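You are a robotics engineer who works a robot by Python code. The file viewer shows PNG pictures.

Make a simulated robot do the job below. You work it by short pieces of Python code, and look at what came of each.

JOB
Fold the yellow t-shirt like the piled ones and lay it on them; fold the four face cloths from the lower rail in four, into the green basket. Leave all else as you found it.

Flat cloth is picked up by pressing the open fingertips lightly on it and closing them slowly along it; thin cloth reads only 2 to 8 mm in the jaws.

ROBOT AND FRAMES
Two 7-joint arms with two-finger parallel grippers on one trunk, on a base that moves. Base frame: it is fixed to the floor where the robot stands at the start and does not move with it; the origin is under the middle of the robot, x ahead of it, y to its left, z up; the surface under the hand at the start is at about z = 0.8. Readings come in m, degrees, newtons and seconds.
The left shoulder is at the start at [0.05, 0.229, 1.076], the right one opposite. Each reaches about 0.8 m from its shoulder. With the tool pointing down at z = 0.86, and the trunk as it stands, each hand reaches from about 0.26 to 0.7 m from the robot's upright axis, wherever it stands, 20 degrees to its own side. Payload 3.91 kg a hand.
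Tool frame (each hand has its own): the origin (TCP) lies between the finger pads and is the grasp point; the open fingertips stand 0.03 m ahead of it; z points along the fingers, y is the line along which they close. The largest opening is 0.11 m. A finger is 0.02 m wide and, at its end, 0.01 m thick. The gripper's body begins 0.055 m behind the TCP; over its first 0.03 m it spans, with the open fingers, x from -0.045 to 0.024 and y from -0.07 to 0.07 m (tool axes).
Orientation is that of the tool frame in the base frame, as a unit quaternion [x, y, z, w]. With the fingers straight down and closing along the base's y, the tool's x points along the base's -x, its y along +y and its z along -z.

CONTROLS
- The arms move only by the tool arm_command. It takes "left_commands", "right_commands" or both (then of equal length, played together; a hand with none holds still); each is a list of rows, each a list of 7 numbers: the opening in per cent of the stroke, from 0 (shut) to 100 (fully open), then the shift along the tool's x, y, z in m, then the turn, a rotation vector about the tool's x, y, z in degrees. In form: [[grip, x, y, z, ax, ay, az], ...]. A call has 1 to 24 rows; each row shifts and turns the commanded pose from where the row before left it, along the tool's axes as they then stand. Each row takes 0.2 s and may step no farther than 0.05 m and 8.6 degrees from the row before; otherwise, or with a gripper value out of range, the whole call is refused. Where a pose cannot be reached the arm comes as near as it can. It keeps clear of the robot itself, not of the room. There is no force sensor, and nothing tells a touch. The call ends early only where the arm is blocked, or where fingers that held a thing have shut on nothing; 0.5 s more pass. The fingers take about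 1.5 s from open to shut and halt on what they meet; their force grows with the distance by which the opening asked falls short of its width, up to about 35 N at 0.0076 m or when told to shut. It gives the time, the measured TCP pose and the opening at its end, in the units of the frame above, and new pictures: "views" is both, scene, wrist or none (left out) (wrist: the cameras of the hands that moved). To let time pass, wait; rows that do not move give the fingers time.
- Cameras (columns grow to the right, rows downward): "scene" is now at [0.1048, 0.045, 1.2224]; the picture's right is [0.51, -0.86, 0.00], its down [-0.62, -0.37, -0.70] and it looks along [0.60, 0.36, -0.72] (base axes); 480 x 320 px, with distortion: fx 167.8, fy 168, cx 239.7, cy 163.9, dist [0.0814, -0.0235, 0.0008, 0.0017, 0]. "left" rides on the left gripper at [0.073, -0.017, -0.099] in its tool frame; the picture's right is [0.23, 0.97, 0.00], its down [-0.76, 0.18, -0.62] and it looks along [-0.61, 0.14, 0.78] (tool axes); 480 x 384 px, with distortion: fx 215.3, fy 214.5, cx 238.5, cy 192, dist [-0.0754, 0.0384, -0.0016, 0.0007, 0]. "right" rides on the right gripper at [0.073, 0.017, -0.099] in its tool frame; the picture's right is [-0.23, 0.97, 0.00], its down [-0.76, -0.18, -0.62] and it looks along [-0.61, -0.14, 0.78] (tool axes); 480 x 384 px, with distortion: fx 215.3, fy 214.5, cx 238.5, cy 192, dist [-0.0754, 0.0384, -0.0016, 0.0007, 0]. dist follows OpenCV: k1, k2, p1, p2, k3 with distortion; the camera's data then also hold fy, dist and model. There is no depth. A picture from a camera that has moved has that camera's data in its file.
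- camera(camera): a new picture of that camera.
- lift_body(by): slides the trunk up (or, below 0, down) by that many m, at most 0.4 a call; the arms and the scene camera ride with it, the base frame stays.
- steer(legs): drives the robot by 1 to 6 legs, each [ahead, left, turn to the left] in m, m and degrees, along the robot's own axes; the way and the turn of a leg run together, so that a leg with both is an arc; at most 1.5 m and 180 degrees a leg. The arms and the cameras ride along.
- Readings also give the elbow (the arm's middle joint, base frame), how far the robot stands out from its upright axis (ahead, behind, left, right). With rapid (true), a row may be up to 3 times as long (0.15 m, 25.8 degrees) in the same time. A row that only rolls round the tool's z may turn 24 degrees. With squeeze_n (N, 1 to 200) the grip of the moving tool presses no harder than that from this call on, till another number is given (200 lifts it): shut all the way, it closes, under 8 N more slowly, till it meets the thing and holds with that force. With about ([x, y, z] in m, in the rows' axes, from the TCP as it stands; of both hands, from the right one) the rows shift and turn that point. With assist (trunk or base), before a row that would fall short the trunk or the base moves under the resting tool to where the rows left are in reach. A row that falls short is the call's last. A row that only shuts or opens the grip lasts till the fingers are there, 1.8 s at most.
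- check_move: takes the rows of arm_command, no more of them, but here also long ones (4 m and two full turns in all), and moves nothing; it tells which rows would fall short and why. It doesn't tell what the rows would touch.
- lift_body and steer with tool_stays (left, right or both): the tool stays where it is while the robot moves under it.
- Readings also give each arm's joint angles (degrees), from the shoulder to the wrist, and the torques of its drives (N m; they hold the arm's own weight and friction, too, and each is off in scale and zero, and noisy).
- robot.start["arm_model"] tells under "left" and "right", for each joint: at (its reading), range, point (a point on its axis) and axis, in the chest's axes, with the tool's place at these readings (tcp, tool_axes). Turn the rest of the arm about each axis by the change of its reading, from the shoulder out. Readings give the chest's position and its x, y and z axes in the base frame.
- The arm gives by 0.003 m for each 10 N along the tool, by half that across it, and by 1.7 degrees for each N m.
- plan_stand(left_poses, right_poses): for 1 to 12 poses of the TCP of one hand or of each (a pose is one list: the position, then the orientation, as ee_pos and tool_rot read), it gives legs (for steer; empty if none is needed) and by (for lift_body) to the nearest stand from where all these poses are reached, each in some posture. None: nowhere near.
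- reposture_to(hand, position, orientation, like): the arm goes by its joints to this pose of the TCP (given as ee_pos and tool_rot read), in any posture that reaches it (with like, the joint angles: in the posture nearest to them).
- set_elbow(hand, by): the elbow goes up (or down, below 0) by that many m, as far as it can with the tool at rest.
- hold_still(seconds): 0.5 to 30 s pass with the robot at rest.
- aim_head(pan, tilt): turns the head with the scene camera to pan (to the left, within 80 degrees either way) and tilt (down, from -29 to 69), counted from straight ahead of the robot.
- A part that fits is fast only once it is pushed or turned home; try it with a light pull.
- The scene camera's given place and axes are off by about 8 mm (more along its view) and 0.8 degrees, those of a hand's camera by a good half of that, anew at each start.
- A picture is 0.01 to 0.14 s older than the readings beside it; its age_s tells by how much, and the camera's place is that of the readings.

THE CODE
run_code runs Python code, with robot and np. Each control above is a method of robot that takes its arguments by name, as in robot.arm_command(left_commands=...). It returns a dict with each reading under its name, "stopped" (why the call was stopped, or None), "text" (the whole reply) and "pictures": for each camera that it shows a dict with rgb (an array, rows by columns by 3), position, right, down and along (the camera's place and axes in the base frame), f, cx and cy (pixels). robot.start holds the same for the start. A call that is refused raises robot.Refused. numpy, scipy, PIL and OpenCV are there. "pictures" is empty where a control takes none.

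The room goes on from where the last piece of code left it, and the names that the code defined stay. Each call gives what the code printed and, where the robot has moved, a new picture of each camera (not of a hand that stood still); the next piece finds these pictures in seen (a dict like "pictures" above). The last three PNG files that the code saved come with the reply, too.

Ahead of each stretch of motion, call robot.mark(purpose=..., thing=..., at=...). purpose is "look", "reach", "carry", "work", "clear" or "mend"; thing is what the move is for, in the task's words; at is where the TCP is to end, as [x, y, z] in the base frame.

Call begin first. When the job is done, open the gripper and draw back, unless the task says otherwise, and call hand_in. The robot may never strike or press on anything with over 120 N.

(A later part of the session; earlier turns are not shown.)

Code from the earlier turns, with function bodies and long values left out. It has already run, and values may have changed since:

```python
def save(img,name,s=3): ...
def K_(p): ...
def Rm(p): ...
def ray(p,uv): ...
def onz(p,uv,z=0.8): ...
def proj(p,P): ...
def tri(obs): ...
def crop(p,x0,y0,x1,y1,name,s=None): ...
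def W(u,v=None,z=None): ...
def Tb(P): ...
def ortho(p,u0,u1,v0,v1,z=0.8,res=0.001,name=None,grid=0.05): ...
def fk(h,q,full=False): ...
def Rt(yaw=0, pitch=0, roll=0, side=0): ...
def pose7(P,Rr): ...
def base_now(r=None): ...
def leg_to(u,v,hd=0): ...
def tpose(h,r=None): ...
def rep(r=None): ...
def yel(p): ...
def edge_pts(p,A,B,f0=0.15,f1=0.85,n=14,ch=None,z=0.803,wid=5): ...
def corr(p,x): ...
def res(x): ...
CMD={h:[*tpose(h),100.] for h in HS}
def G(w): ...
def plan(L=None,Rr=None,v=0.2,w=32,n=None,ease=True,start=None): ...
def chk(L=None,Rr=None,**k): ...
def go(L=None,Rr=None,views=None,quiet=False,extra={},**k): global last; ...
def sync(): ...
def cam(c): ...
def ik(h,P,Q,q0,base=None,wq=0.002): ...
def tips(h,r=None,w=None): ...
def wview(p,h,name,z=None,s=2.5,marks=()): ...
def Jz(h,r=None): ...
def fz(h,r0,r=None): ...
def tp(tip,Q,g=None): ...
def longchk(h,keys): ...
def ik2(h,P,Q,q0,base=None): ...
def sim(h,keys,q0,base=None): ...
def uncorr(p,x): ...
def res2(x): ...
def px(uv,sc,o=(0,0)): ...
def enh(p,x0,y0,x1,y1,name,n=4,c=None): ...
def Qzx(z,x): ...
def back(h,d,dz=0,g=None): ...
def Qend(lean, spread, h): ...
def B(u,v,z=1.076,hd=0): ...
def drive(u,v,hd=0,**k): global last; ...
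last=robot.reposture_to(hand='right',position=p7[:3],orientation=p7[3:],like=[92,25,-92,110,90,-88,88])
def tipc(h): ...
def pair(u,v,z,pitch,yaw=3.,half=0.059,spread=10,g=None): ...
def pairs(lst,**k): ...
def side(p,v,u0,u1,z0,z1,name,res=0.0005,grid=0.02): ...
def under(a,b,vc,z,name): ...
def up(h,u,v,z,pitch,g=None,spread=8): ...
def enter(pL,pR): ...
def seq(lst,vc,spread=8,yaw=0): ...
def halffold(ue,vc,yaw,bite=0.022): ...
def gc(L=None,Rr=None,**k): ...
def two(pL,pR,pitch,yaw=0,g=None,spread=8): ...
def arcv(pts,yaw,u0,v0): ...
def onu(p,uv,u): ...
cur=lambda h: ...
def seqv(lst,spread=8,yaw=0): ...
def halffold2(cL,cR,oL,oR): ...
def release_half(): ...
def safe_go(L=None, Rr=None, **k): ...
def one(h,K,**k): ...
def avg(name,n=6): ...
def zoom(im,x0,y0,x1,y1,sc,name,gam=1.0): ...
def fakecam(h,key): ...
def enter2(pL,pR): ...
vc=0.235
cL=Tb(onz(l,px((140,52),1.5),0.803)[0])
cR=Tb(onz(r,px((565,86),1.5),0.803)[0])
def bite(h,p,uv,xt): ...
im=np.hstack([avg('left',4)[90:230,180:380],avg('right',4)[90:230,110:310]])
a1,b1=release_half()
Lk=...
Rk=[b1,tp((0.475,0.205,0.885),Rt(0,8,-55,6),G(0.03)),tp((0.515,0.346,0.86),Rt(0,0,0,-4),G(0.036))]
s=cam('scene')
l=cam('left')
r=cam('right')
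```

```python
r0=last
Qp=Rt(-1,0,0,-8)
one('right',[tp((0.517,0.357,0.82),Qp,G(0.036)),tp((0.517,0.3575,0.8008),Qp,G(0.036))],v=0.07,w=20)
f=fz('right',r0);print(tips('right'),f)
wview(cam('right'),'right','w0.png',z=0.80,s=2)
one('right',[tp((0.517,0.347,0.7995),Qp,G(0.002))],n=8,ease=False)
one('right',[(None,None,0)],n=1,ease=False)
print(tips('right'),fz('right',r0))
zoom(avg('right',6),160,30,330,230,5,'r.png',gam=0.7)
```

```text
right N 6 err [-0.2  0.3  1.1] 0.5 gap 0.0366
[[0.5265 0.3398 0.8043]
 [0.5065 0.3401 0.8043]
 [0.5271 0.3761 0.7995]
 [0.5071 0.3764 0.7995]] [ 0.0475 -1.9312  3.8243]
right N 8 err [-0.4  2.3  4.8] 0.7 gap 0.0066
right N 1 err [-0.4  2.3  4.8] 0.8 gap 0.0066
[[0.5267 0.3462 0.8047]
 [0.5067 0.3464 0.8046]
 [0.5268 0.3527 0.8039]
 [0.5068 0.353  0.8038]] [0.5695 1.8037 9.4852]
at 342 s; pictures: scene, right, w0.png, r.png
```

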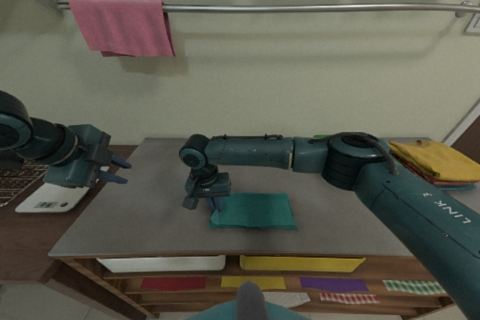

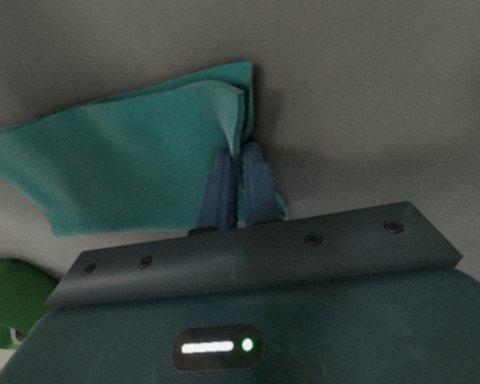

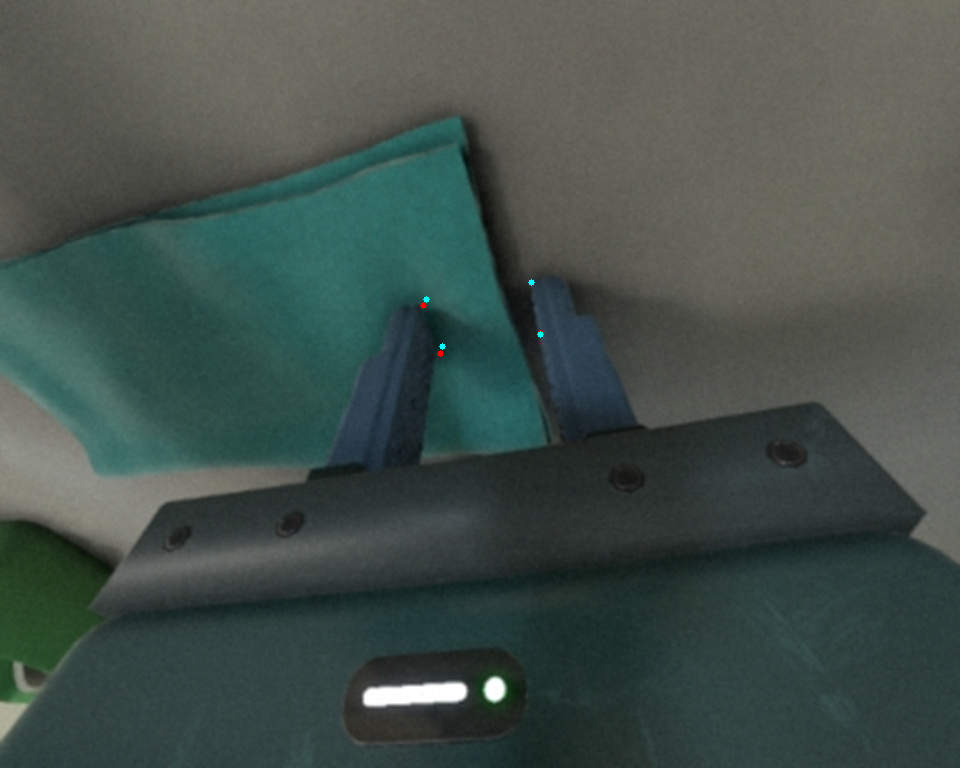

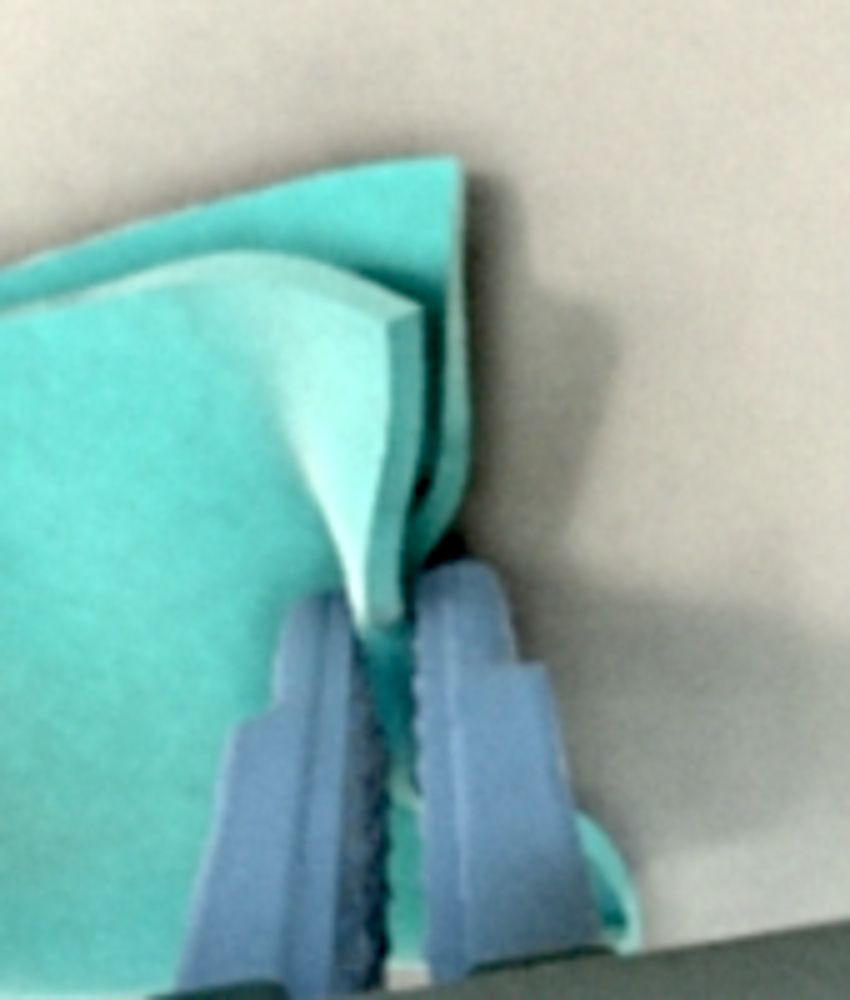

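```python
robot.mark(purpose='work',thing='teal face cloth',at=list(W(0.515,0.125,0.845)))
K=[tp((u,v,z),Rt(-1+i/6,0,0,sd)) for i,(u,v,z,sd) in enumerate([(0.517,0.341,0.828,-5),(0.517,0.313,0.869,2),(0.517,0.253,0.891,14),(0.516,0.195,0.874,26),(0.516,0.168,0.852,31),(0.515,0.152,0.835,34),(0.515,0.142,0.821,36)])]
gc(None,K,v=0.10,w=28)
r=cam('right');s=cam('scene')
zoom(avg('right',6),140,0,360,230,4.5,'r.png',gam=0.7)
ortho(s,0.42,0.62,0.08,0.30,z=0.812,res=0.0003,name='o2.png',grid=0.02);
```

```text
right N 17 err [-0.   0.1  0.2] 0.5 gap 0.0042
at 346 s; pictures: scene, right, r.png, o2.png
```

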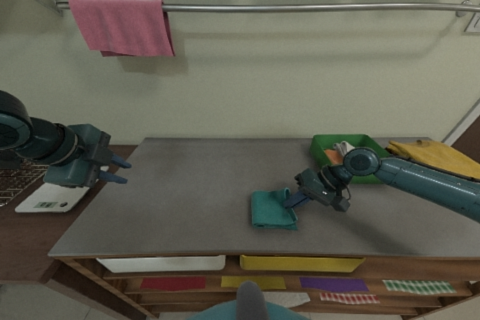

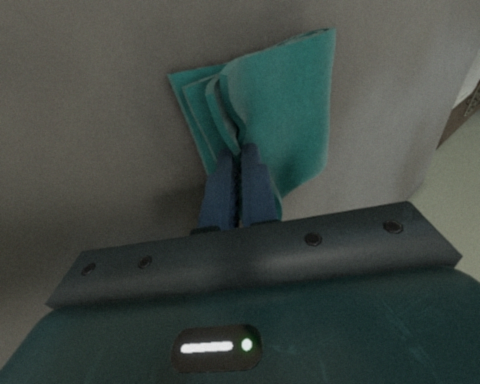

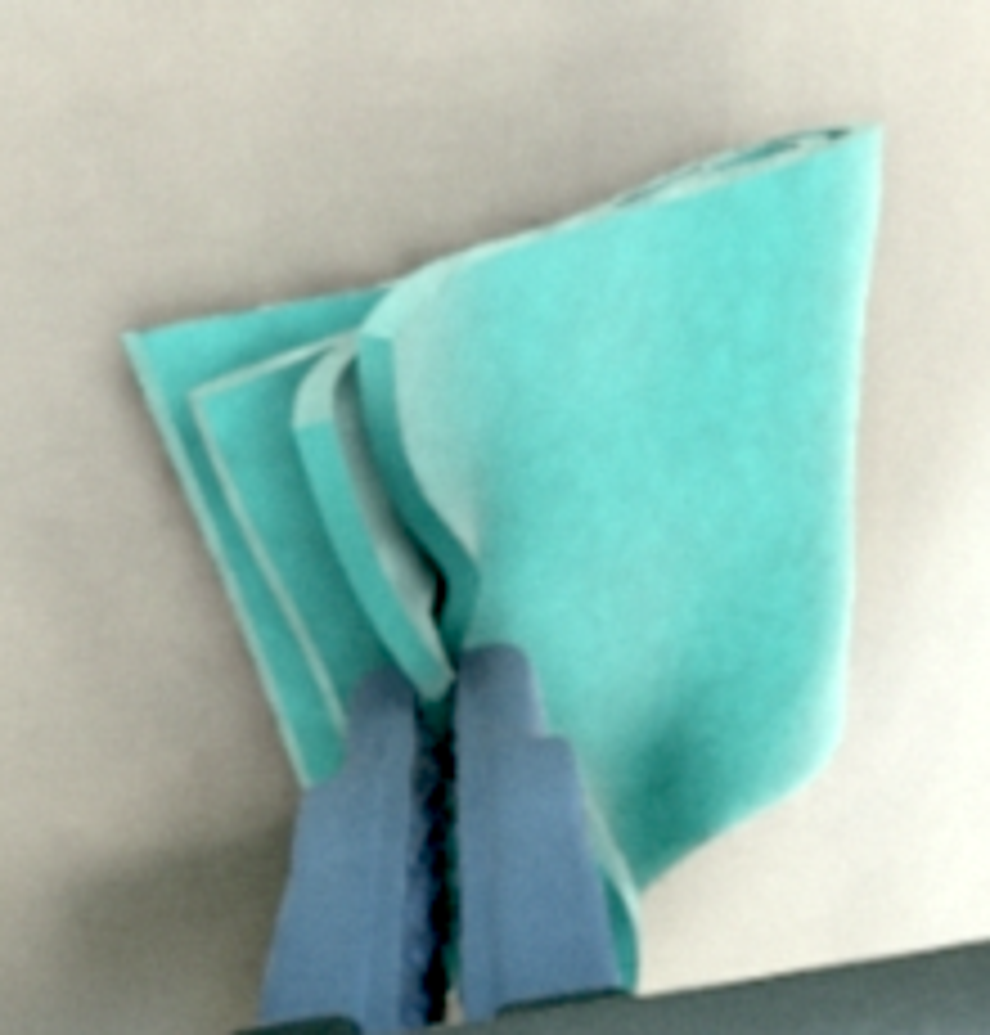

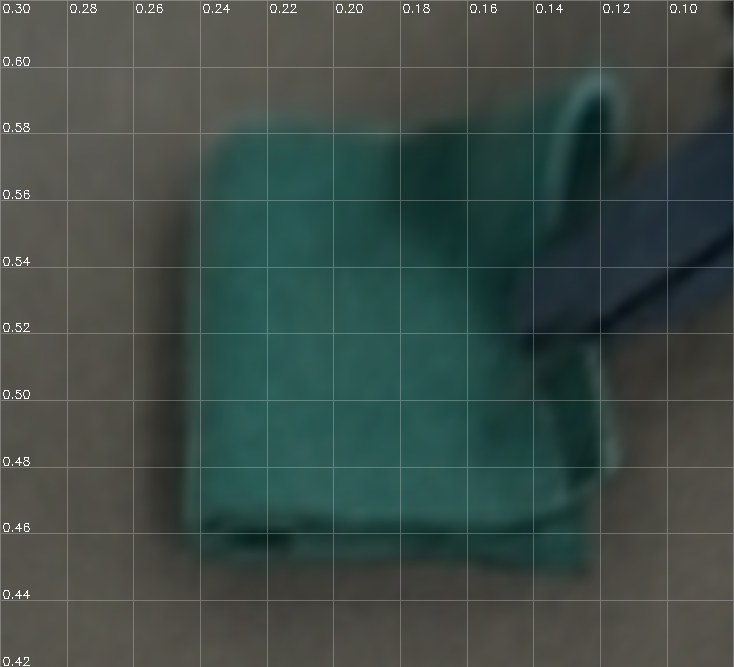

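```python
robot.mark(purpose='clear',thing='teal face cloth',at=list(W(0.515,0.10,0.875)))
go(None,[back('right',0.002,0.002,G(0.018))],n=2,ease=False,quiet=True)
robot.mark(purpose='reach',thing='teal face cloth',at=list(W(0.517,0.237,0.835)))
gc(None,[back('right',0.034,0.003,G(0.022)),tp((0.516,0.145,0.88),Rt(0,0,0,18),G(0.032)),tp((0.517,0.234,0.865),Rt(0,0,0,-11),G(0.044))],v=0.16,w=40)
r=cam('right');s=cam('scene')
zoom(avg('right',6),60,0,340,230,4,'r.png',gam=0.7)
ortho(r,0.42,0.62,0.08,0.30,z=0.812,res=0.0003,name='o.png',grid=0.02);
ortho(s,0.42,0.62,0.08,0.30,z=0.812,res=0.0003,name='o2.png',grid=0.02);
```

```text
right N 9 err [-0.4 -0.6 -0. ] 0.3 gap 0.0444
at 349 s; pictures: scene, right, r.png, o.png, o2.png
```

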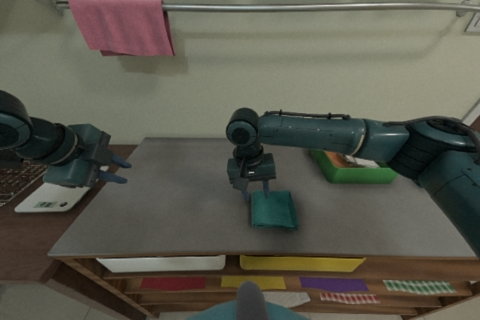

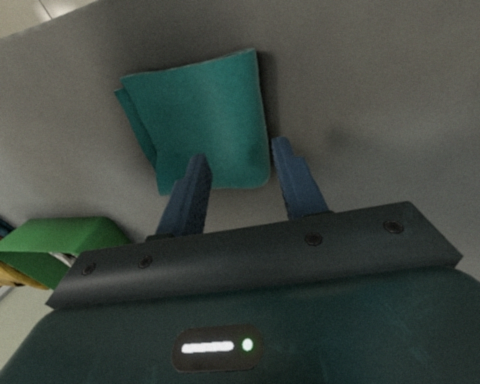

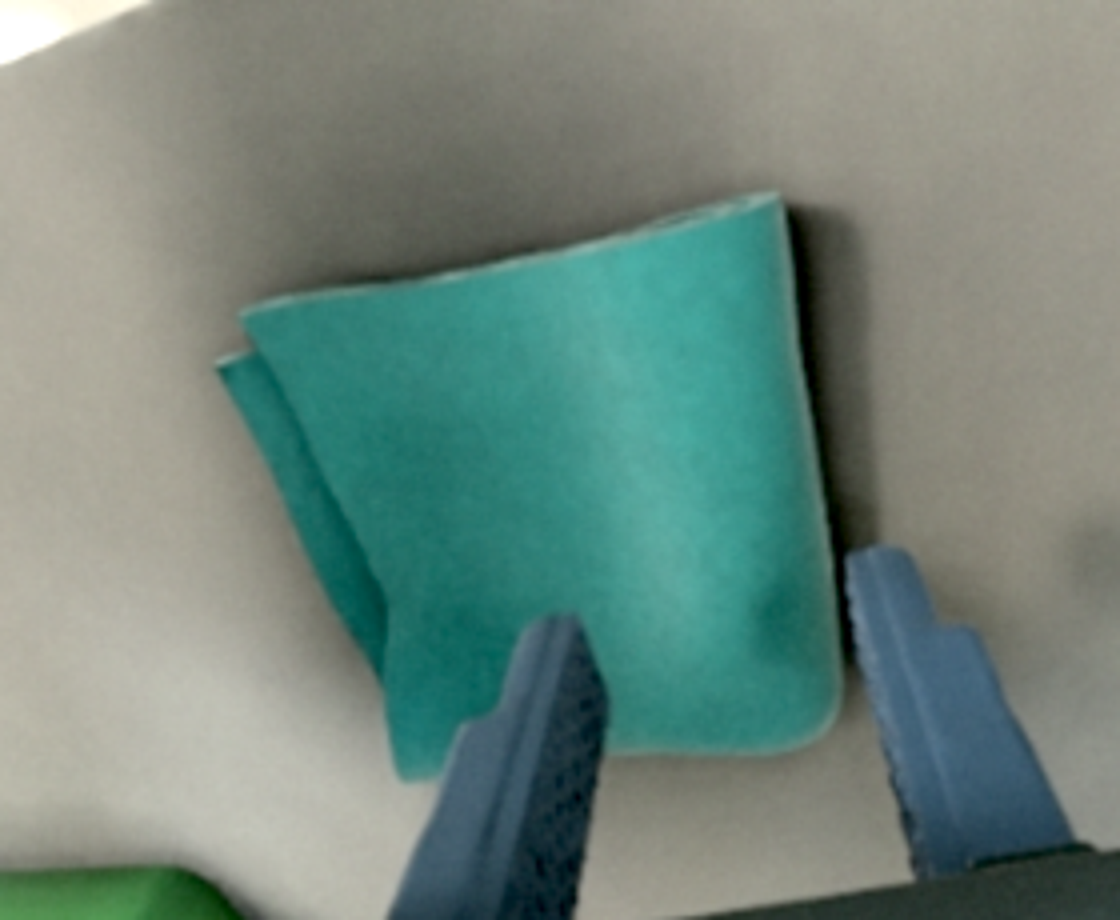

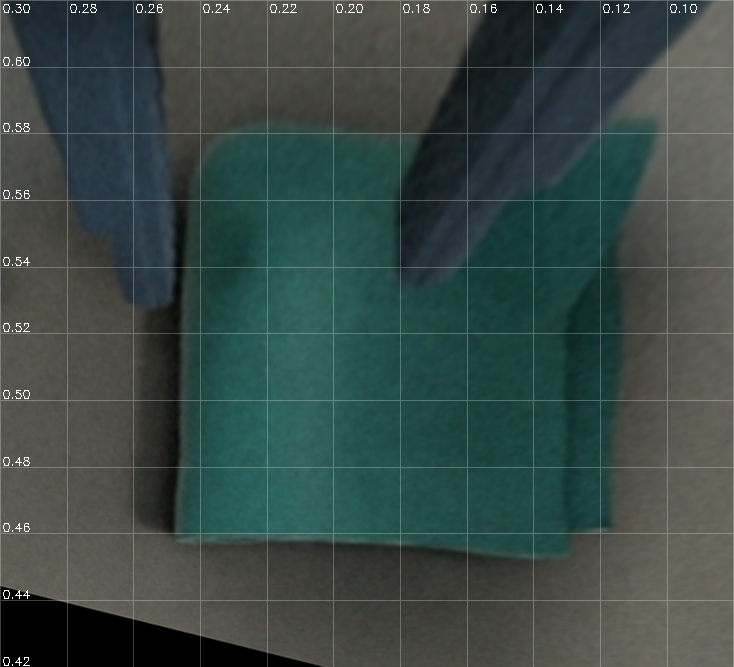

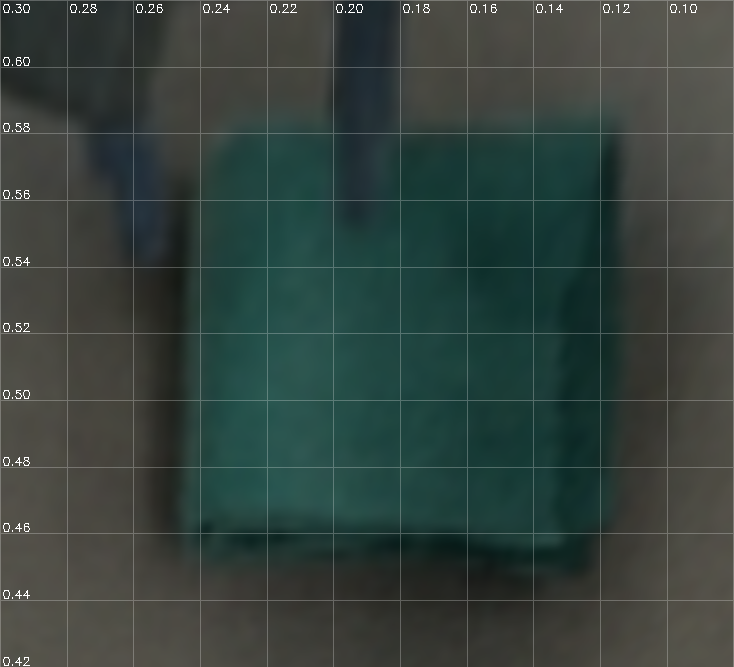

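```python
r0=last
Qp=Rt(-1,0,0,-14)
one('right',[tp((0.511,0.233,0.83),Qp,G(0.044)),tp((0.511,0.231,0.8045),Qp,G(0.044))],v=0.07,w=20)
f=fz('right',r0);print(tips('right'),f)
wview(cam('right'),'right','w0.png',z=0.80,s=2)
one('right',[tp((0.511,0.228,0.8035),Qp,G(0.036)),tp((0.511,0.223,0.804),Qp,G(0.023)),tp((0.511,0.217,0.8075),Qp,G(0.003))],n=8,ease=False)
one('right',[(None,None,0)],n=1,ease=False)
print(tips('right'),fz('right',r0))
zoom(avg('right',6),80,0,340,230,4,'r.png',gam=0.7)
```

```text
right N 6 err [-0.3  0.8  1.3] 0.4 gap 0.0444
[[0.5203 0.2102 0.811 ]
 [0.5003 0.2106 0.811 ]
 [0.5211 0.2534 0.8005]
 [0.5011 0.2538 0.8005]] [0.3803 0.142  2.4248]
right N 8 err [-0.8  2.   3.3] 0.8 gap 0.0105
right N 1 err [-0.7  2.   3.4] 0.8 gap 0.0105
[[0.5204 0.214  0.8121]
 [0.5004 0.2144 0.812 ]
 [0.5206 0.2242 0.8096]
 [0.5006 0.2246 0.8095]] [0.5994 3.2976 7.0724]
at 353 s; pictures: scene, right, w0.png, r.png
```

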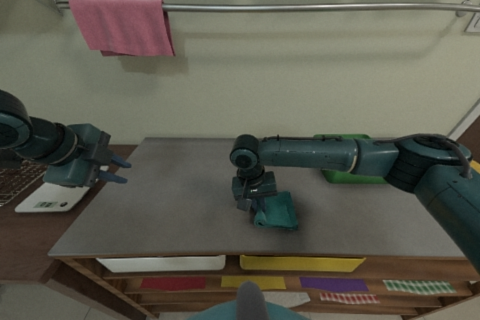

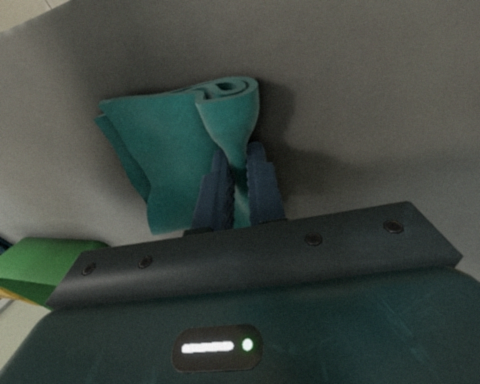

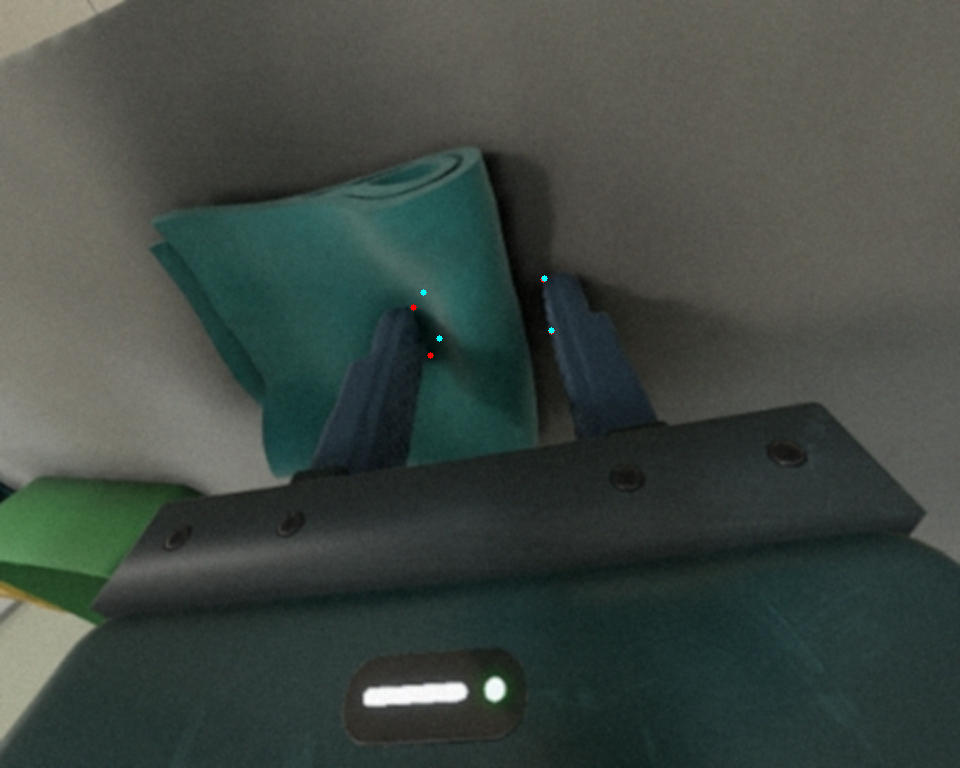

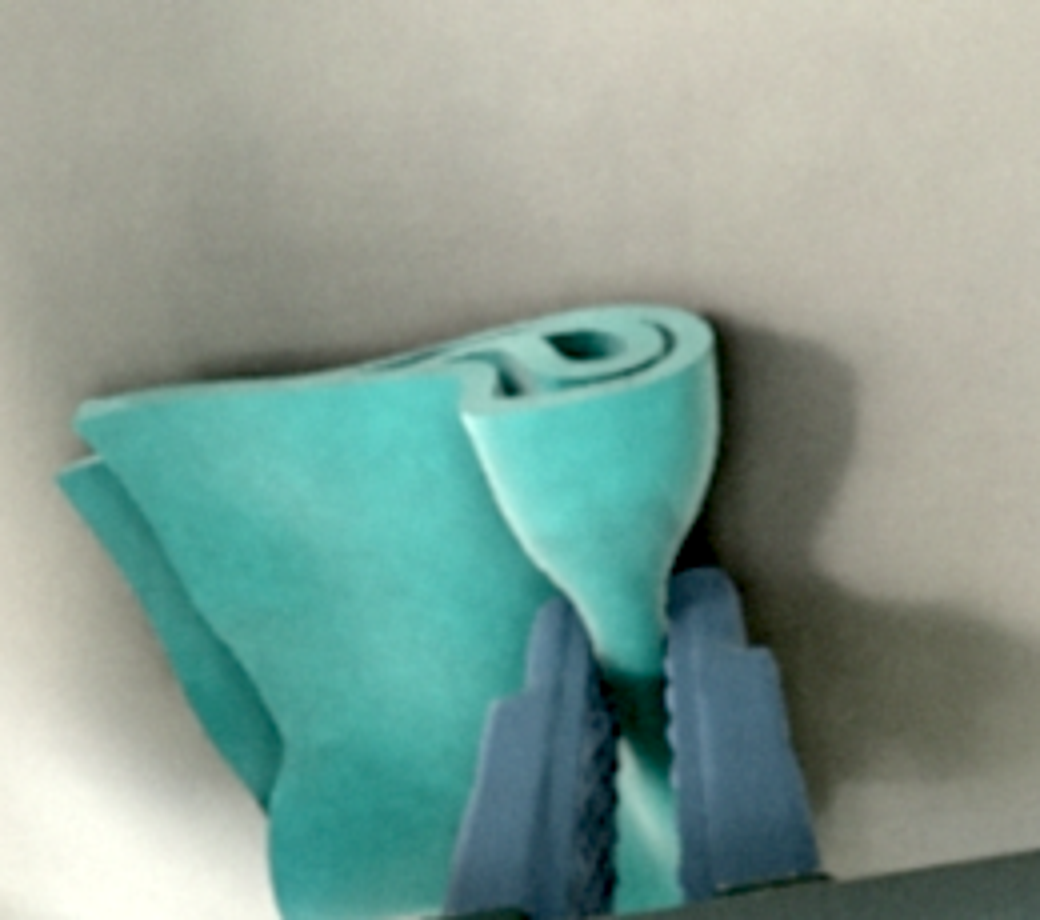

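```python
robot.mark(purpose='carry',thing='teal face cloth',at=list(W(0.67,-0.113,0.868)))
K=[tp((0.511,0.211,0.845),Rt(-1,0,0,-12)),tp((0.512,0.197,0.90),Rt(-1,0,0,-6)),tp((0.54,0.16,0.965),Rt(0,4,-20,0)),tp((0.65,0.02,1.01),Rt(0,12,-62,0)),tp((0.742,-0.098,1.005),Rt(0,22,-90,0)),tp((0.763,-0.113,0.978),Rt(0,26,-90,0))]
q=sim('right',K,np.array(last['right_joint angles']))
gc(None,K,v=0.15,w=40)
r=cam('right');s=cam('scene')
wview(r,'right','w.png',z=0.85,s=2)
zoom(avg('scene',6),300,85,420,195,8,'s.png',gam=0.8)
```

```text
[0.511 0.217 0.874] [  88   19  -91   99   86 -100   81] err 0 0 elb [ 0.44 -0.03  1.07]
   [0.512 0.2   0.93 ] [  93   25  -85  102   92 -101   78] err 0 0 elb [ 0.43 -0.07  1.09]
   [0.538 0.16  0.995] [  98   33  -80  102   96 -101   49] err 0 0 elb [ 0.41 -0.11  1.12]
   [0.644 0.02  1.039] [102  43 -80  81  88 -99 -23] err 0 0 elb [ 0.38 -0.15  1.13]
   [ 0.731 -0.098  1.033] [100  43 -81  57  83 -86 -76] err 0 0 elb [ 0.38 -0.15  1.12]
   [ 0.75  -0.113  1.005] [ 97  43 -81  55  81 -78 -78] err 0 0 elb [ 0.38 -0.15  1.11]
right N 20 err [-0.6 -1.  -1.2] 0.3 gap 0.0096
at 358 s; pictures: scene, right, w.png, s.png
```

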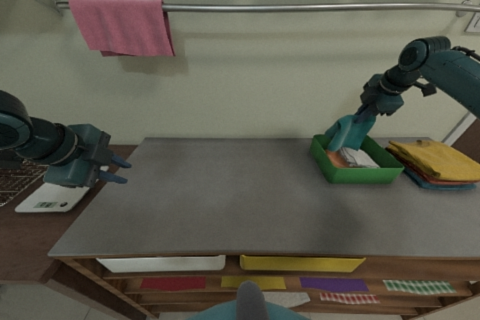

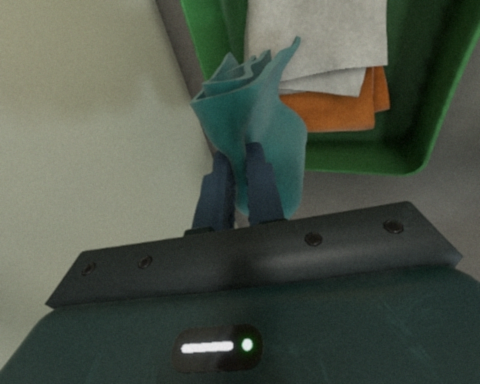

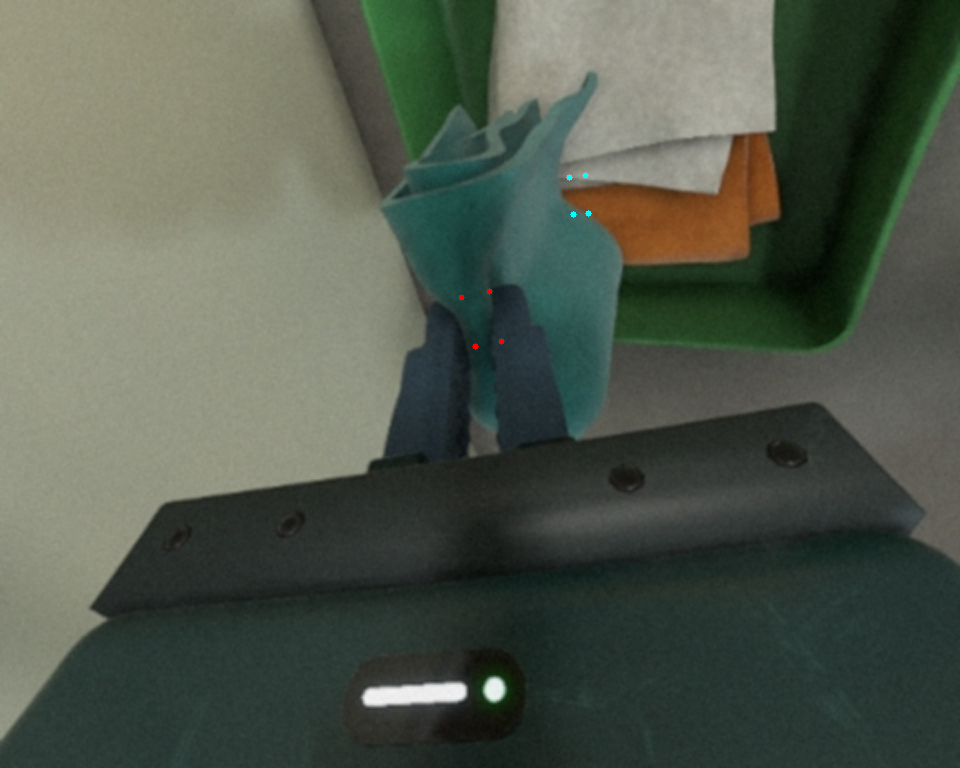

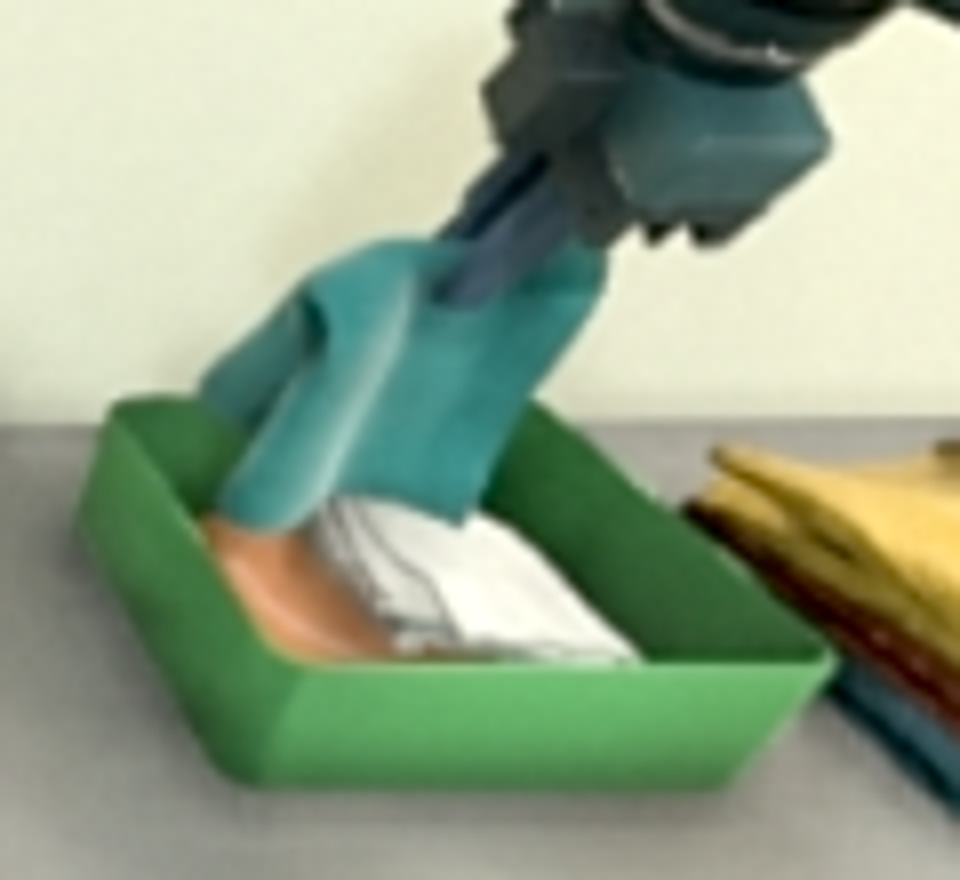

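```python
for nm,a_,b_ in [('bottom open corner',(461,522),(593,73)),('bottom tube',(250,527),(612,245))]:
    X,e=tri([(s,px(a_,8,(300,85))),(r,px(b_,2,(0,0)))]);print(nm,Tb(X),e)
ortho(r,0.60,0.88,-0.28,0.0,z=0.872,res=0.0004,name='o.png',grid=0.02);
zoom(avg('right',8),180,20,330,230,5,'r.png',gam=0.7)
```

```text
bottom open corner [ 0.7499 -0.1676  0.8576] [array([0.4, 0.3]), array([-1.4,  1.9])]
bottom tube [ 0.7518 -0.0788  0.8485] [array([1.3, 1.3]), array([-4.3,  4.3])]
at 358 s; pictures: o.png, r.png
```

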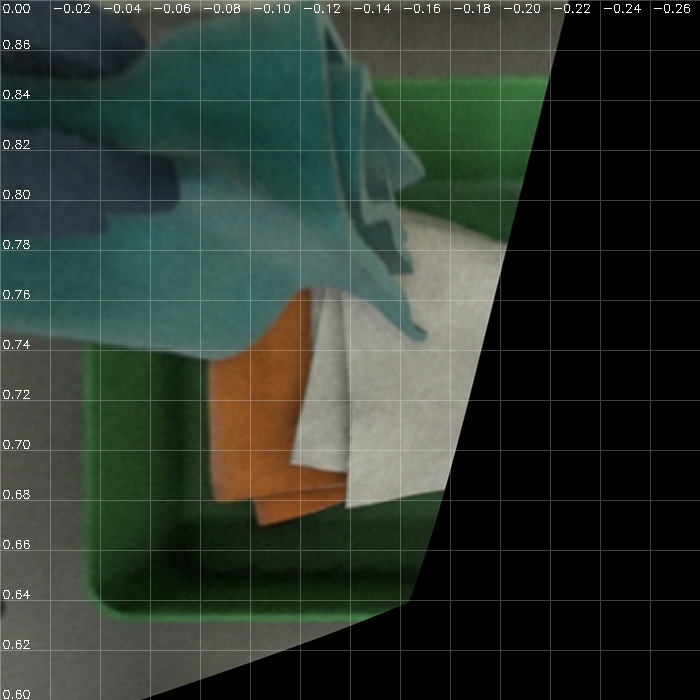

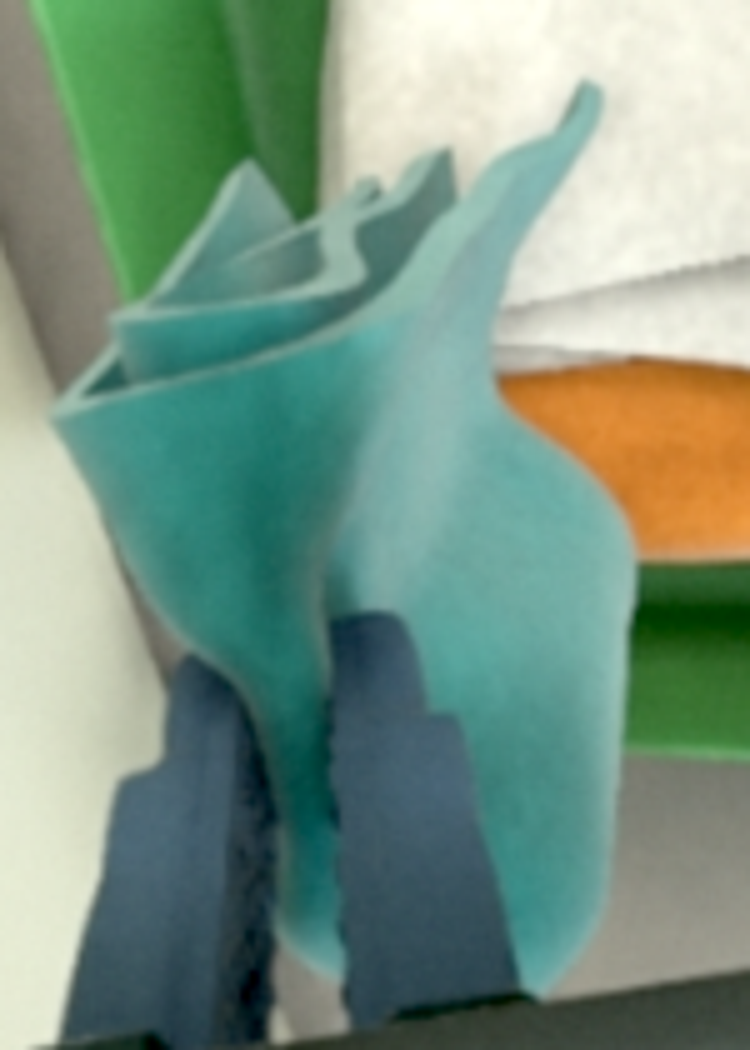

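```python
P=lambda u,z,pt,v=-0.113: tp((u,v,z),Rt(0,pt,-90,0))
gc(None,[P(0.795,0.99,32),P(0.815,0.978,37),P(0.803,0.957,37),P(0.757,0.933,34),P(0.715,0.90,29)],v=0.08,w=25)
r=cam('right');s=cam('scene')
zoom(avg('right',8),100,0,400,230,4,'r.png',gam=0.7)
zoom(avg('scene',6),300,100,420,195,8,'s.png',gam=0.8)
```

```text
right N 13 err [-0.9 -0.8 -1.5] 0.3 gap 0.0096
at 362 s; pictures: scene, right, r.png, s.png
```

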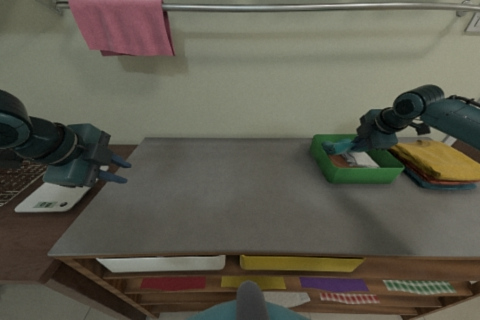

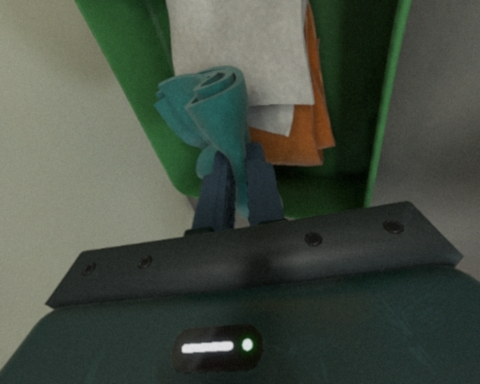

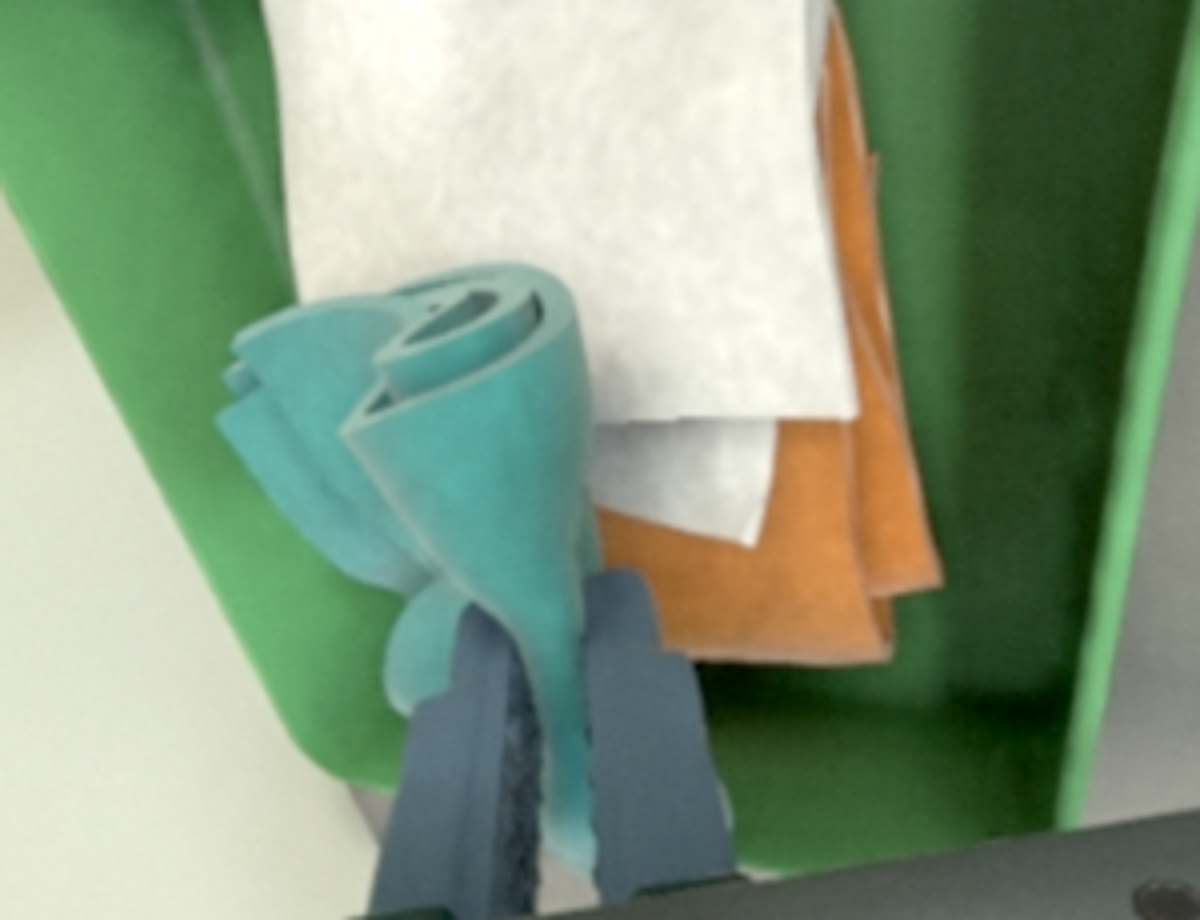

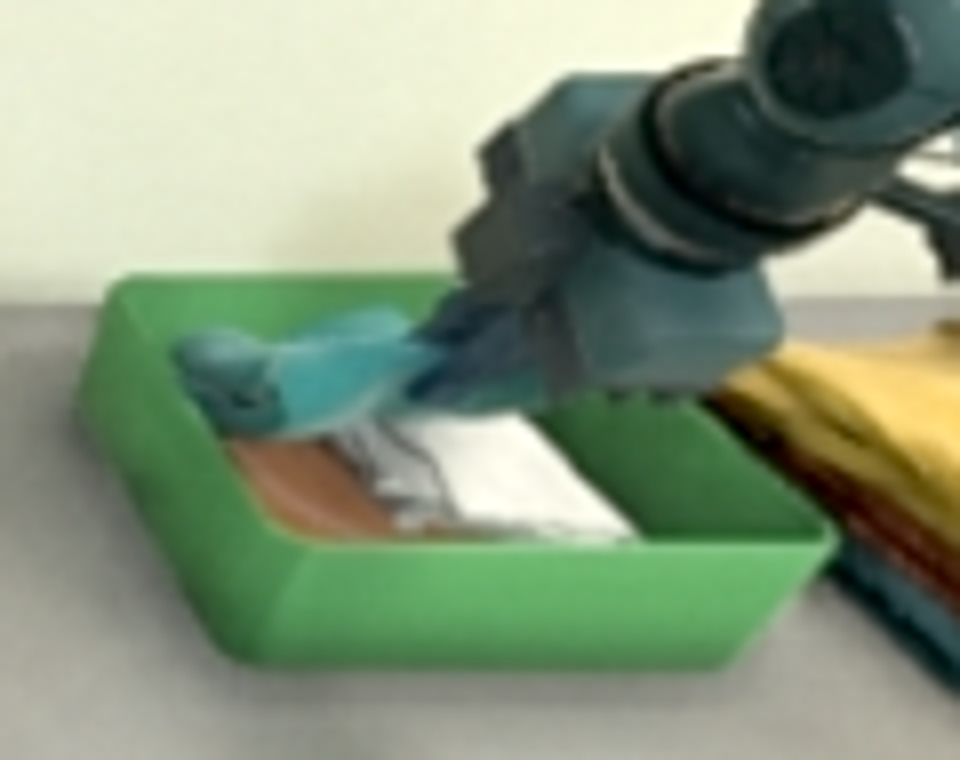

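```python
gc(None,[P(0.691,0.872,25),P(0.682,0.848,22)],v=0.07,w=25)
robot.mark(purpose='clear',thing='teal face cloth',at=list(W(0.65,-0.09,0.98)))
go(None,[back('right',0.003,0,G(0.026))],n=3,ease=False,quiet=True)
gc(None,[(CMD['right'][0]+[-0.008,0,0.04],None,G(0.028)),tp((0.675,-0.085,0.955),Rt(0,28,-90,4))],v=0.14,w=40)
r=cam('right');s=cam('scene')
zoom(avg('right',8),80,0,400,230,4,'r.png',gam=0.7)
zoom(avg('scene',6),300,110,420,195,8,'s.png',gam=0.8)
ortho(r,0.60,0.88,-0.28,0.0,z=0.86,res=0.0004,name='o.png',grid=0.02);
```

```text
right N 6 err [-0.6  0.1 -0.8] 0.3 gap 0.0096
right N 6 err [-0.8 -0.4 -0.4] 0.5 gap 0.0288
at 366 s; pictures: scene, right, r.png, s.png, o.png
```

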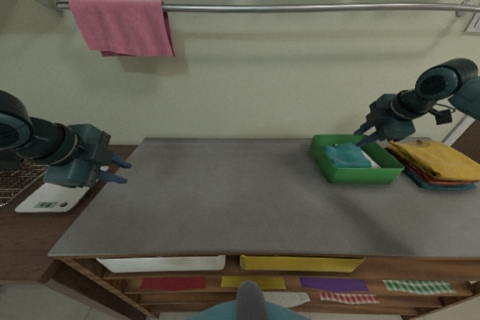

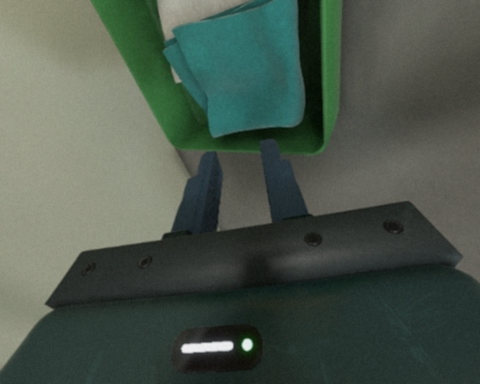

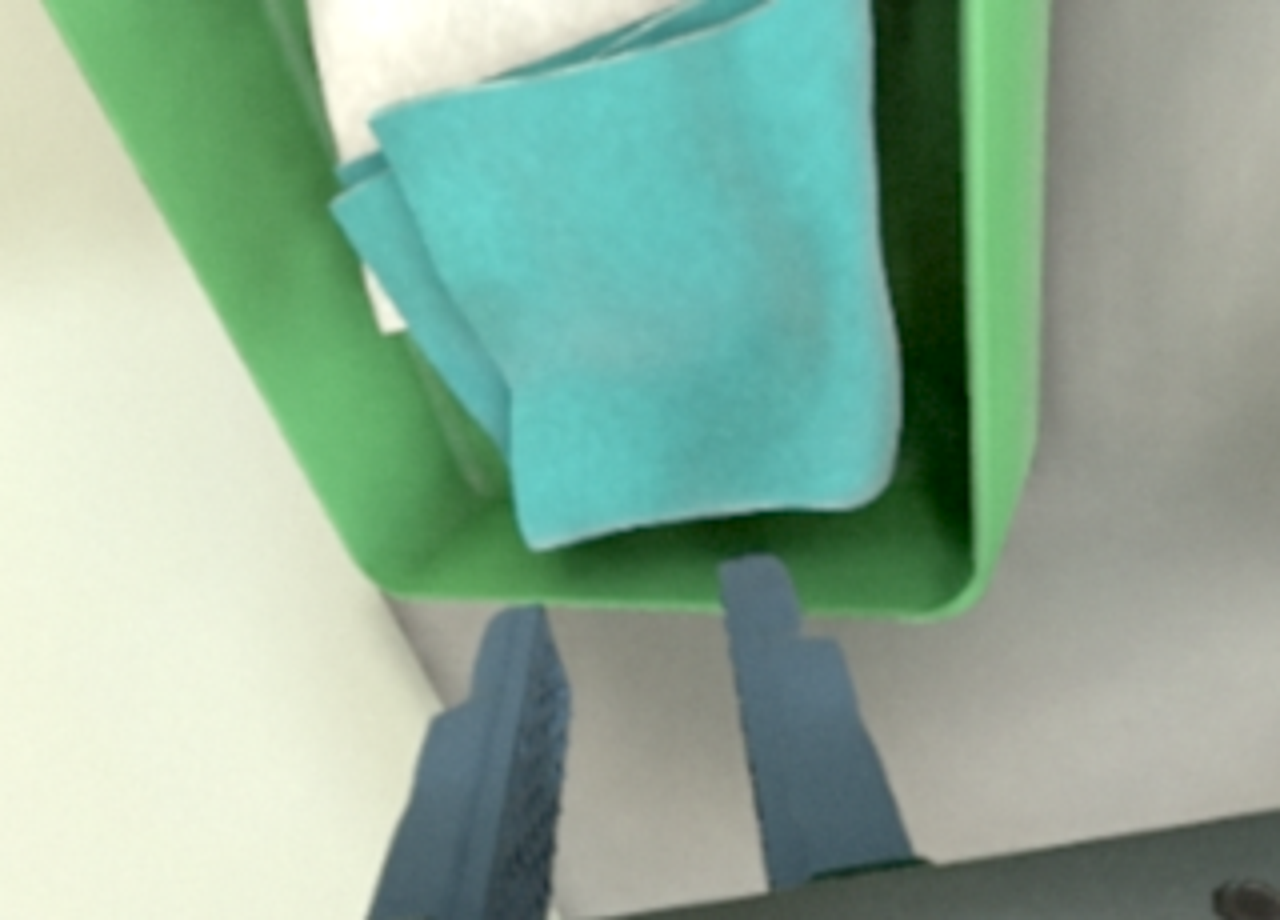

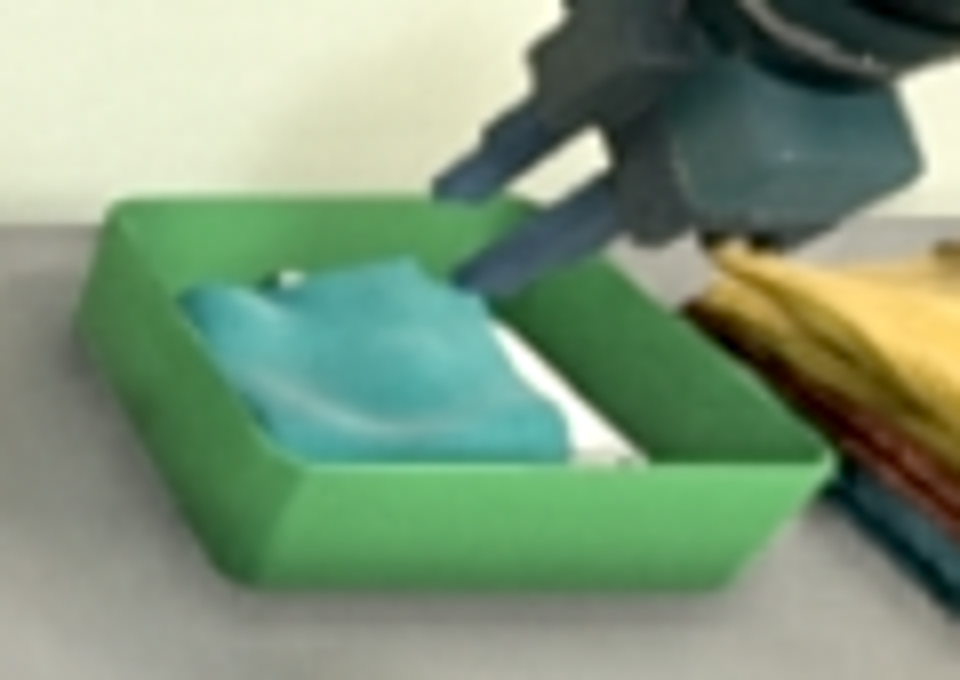

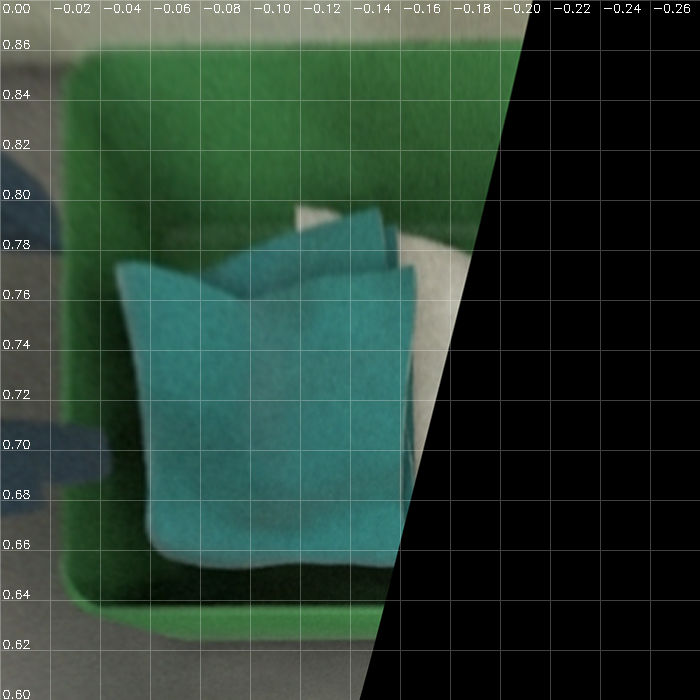

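```python
for nm,a_,b_ in [('third',(414,258),(331,206)),('top',(482,293),(371,122)),('tube',(186,292),(535,548))]:
    X,e=tri([(s,px(a_,8,(300,110))),(r,px(b_,4,(80,0)))]);print(nm,Tb(X),e)
S=avg('scene',8)
zoom(S,0,130,200,320,5.5,'s.png',gam=0.6)
print([ (k,last[k]) for k in last if 'stand' in k or 'out' in k or 'extent' in k])
print(last['text'][:2500])
```

```text
third [ 0.7808 -0.1522  0.8753] [array([-0. , -0.1]), array([ 0.3, -0.2])]
top [ 0.7524 -0.1659  0.878 ] [array([-0.4, -0.9]), array([ 3.1, -3.1])]
tube [ 0.7717 -0.0473  0.8611] [array([0. , 0.1]), array([-0.1,  0.1])]
[("right joints allow a turn about the tool's z of", [230.0, -110.0]), ('stands out', [0.6, 0.3, 0.6, 0.56])]
time_s: 366.1
left_ee_pos: [0.301, 0.6945, 0.9761]
left_tool_rot: [0.581, 0.775, 0.155, 0.194]
left_finger_gap: 0.0276
left_joint angles: [131.6, 78.3, -120.5, 129.5, 86.4, -69.1, -40.1]
left_joint torques: [7.11, -4.94, 5.84, -1.54, -0.26, 0.32, -0.06]
left_elbow: [-0.057, 0.829, 1.122]
right_ee_pos: [0.6537, 0.1267, 0.981]
right_tool_rot: [0.781, -0.576, 0.11, -0.216]
right_finger_gap: 0.0288
right_joint angles: [88.5, 61.6, -75.0, 89.6, 79.8, -77.1, -61.1]
right_joint torques: [12.36, 0.12, 6.65, 0.71, -0.27, 0.37, 0.01]
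right_elbow: [0.3571, -0.1099, 1.0781]
right joints allow a turn about the tool's z of: [230.0, -110.0]
trunk travel left (down, up): [-0.297, 0.206]
robot x, y, heading: [-0.0014, 0.2924, 18.3]
stands out: [0.6, 0.3, 0.6, 0.56]
chest position: [-0.0015, 0.2902, 1.0769]
chest axes: [[0.9491, 0.3149, 0.0], [-0.3149, 0.9491, 0.0], [0.0, 0.0, 1.0]]
head pan, tilt: [0.1, 40.0]
at 366 s; pictures: s.png
```

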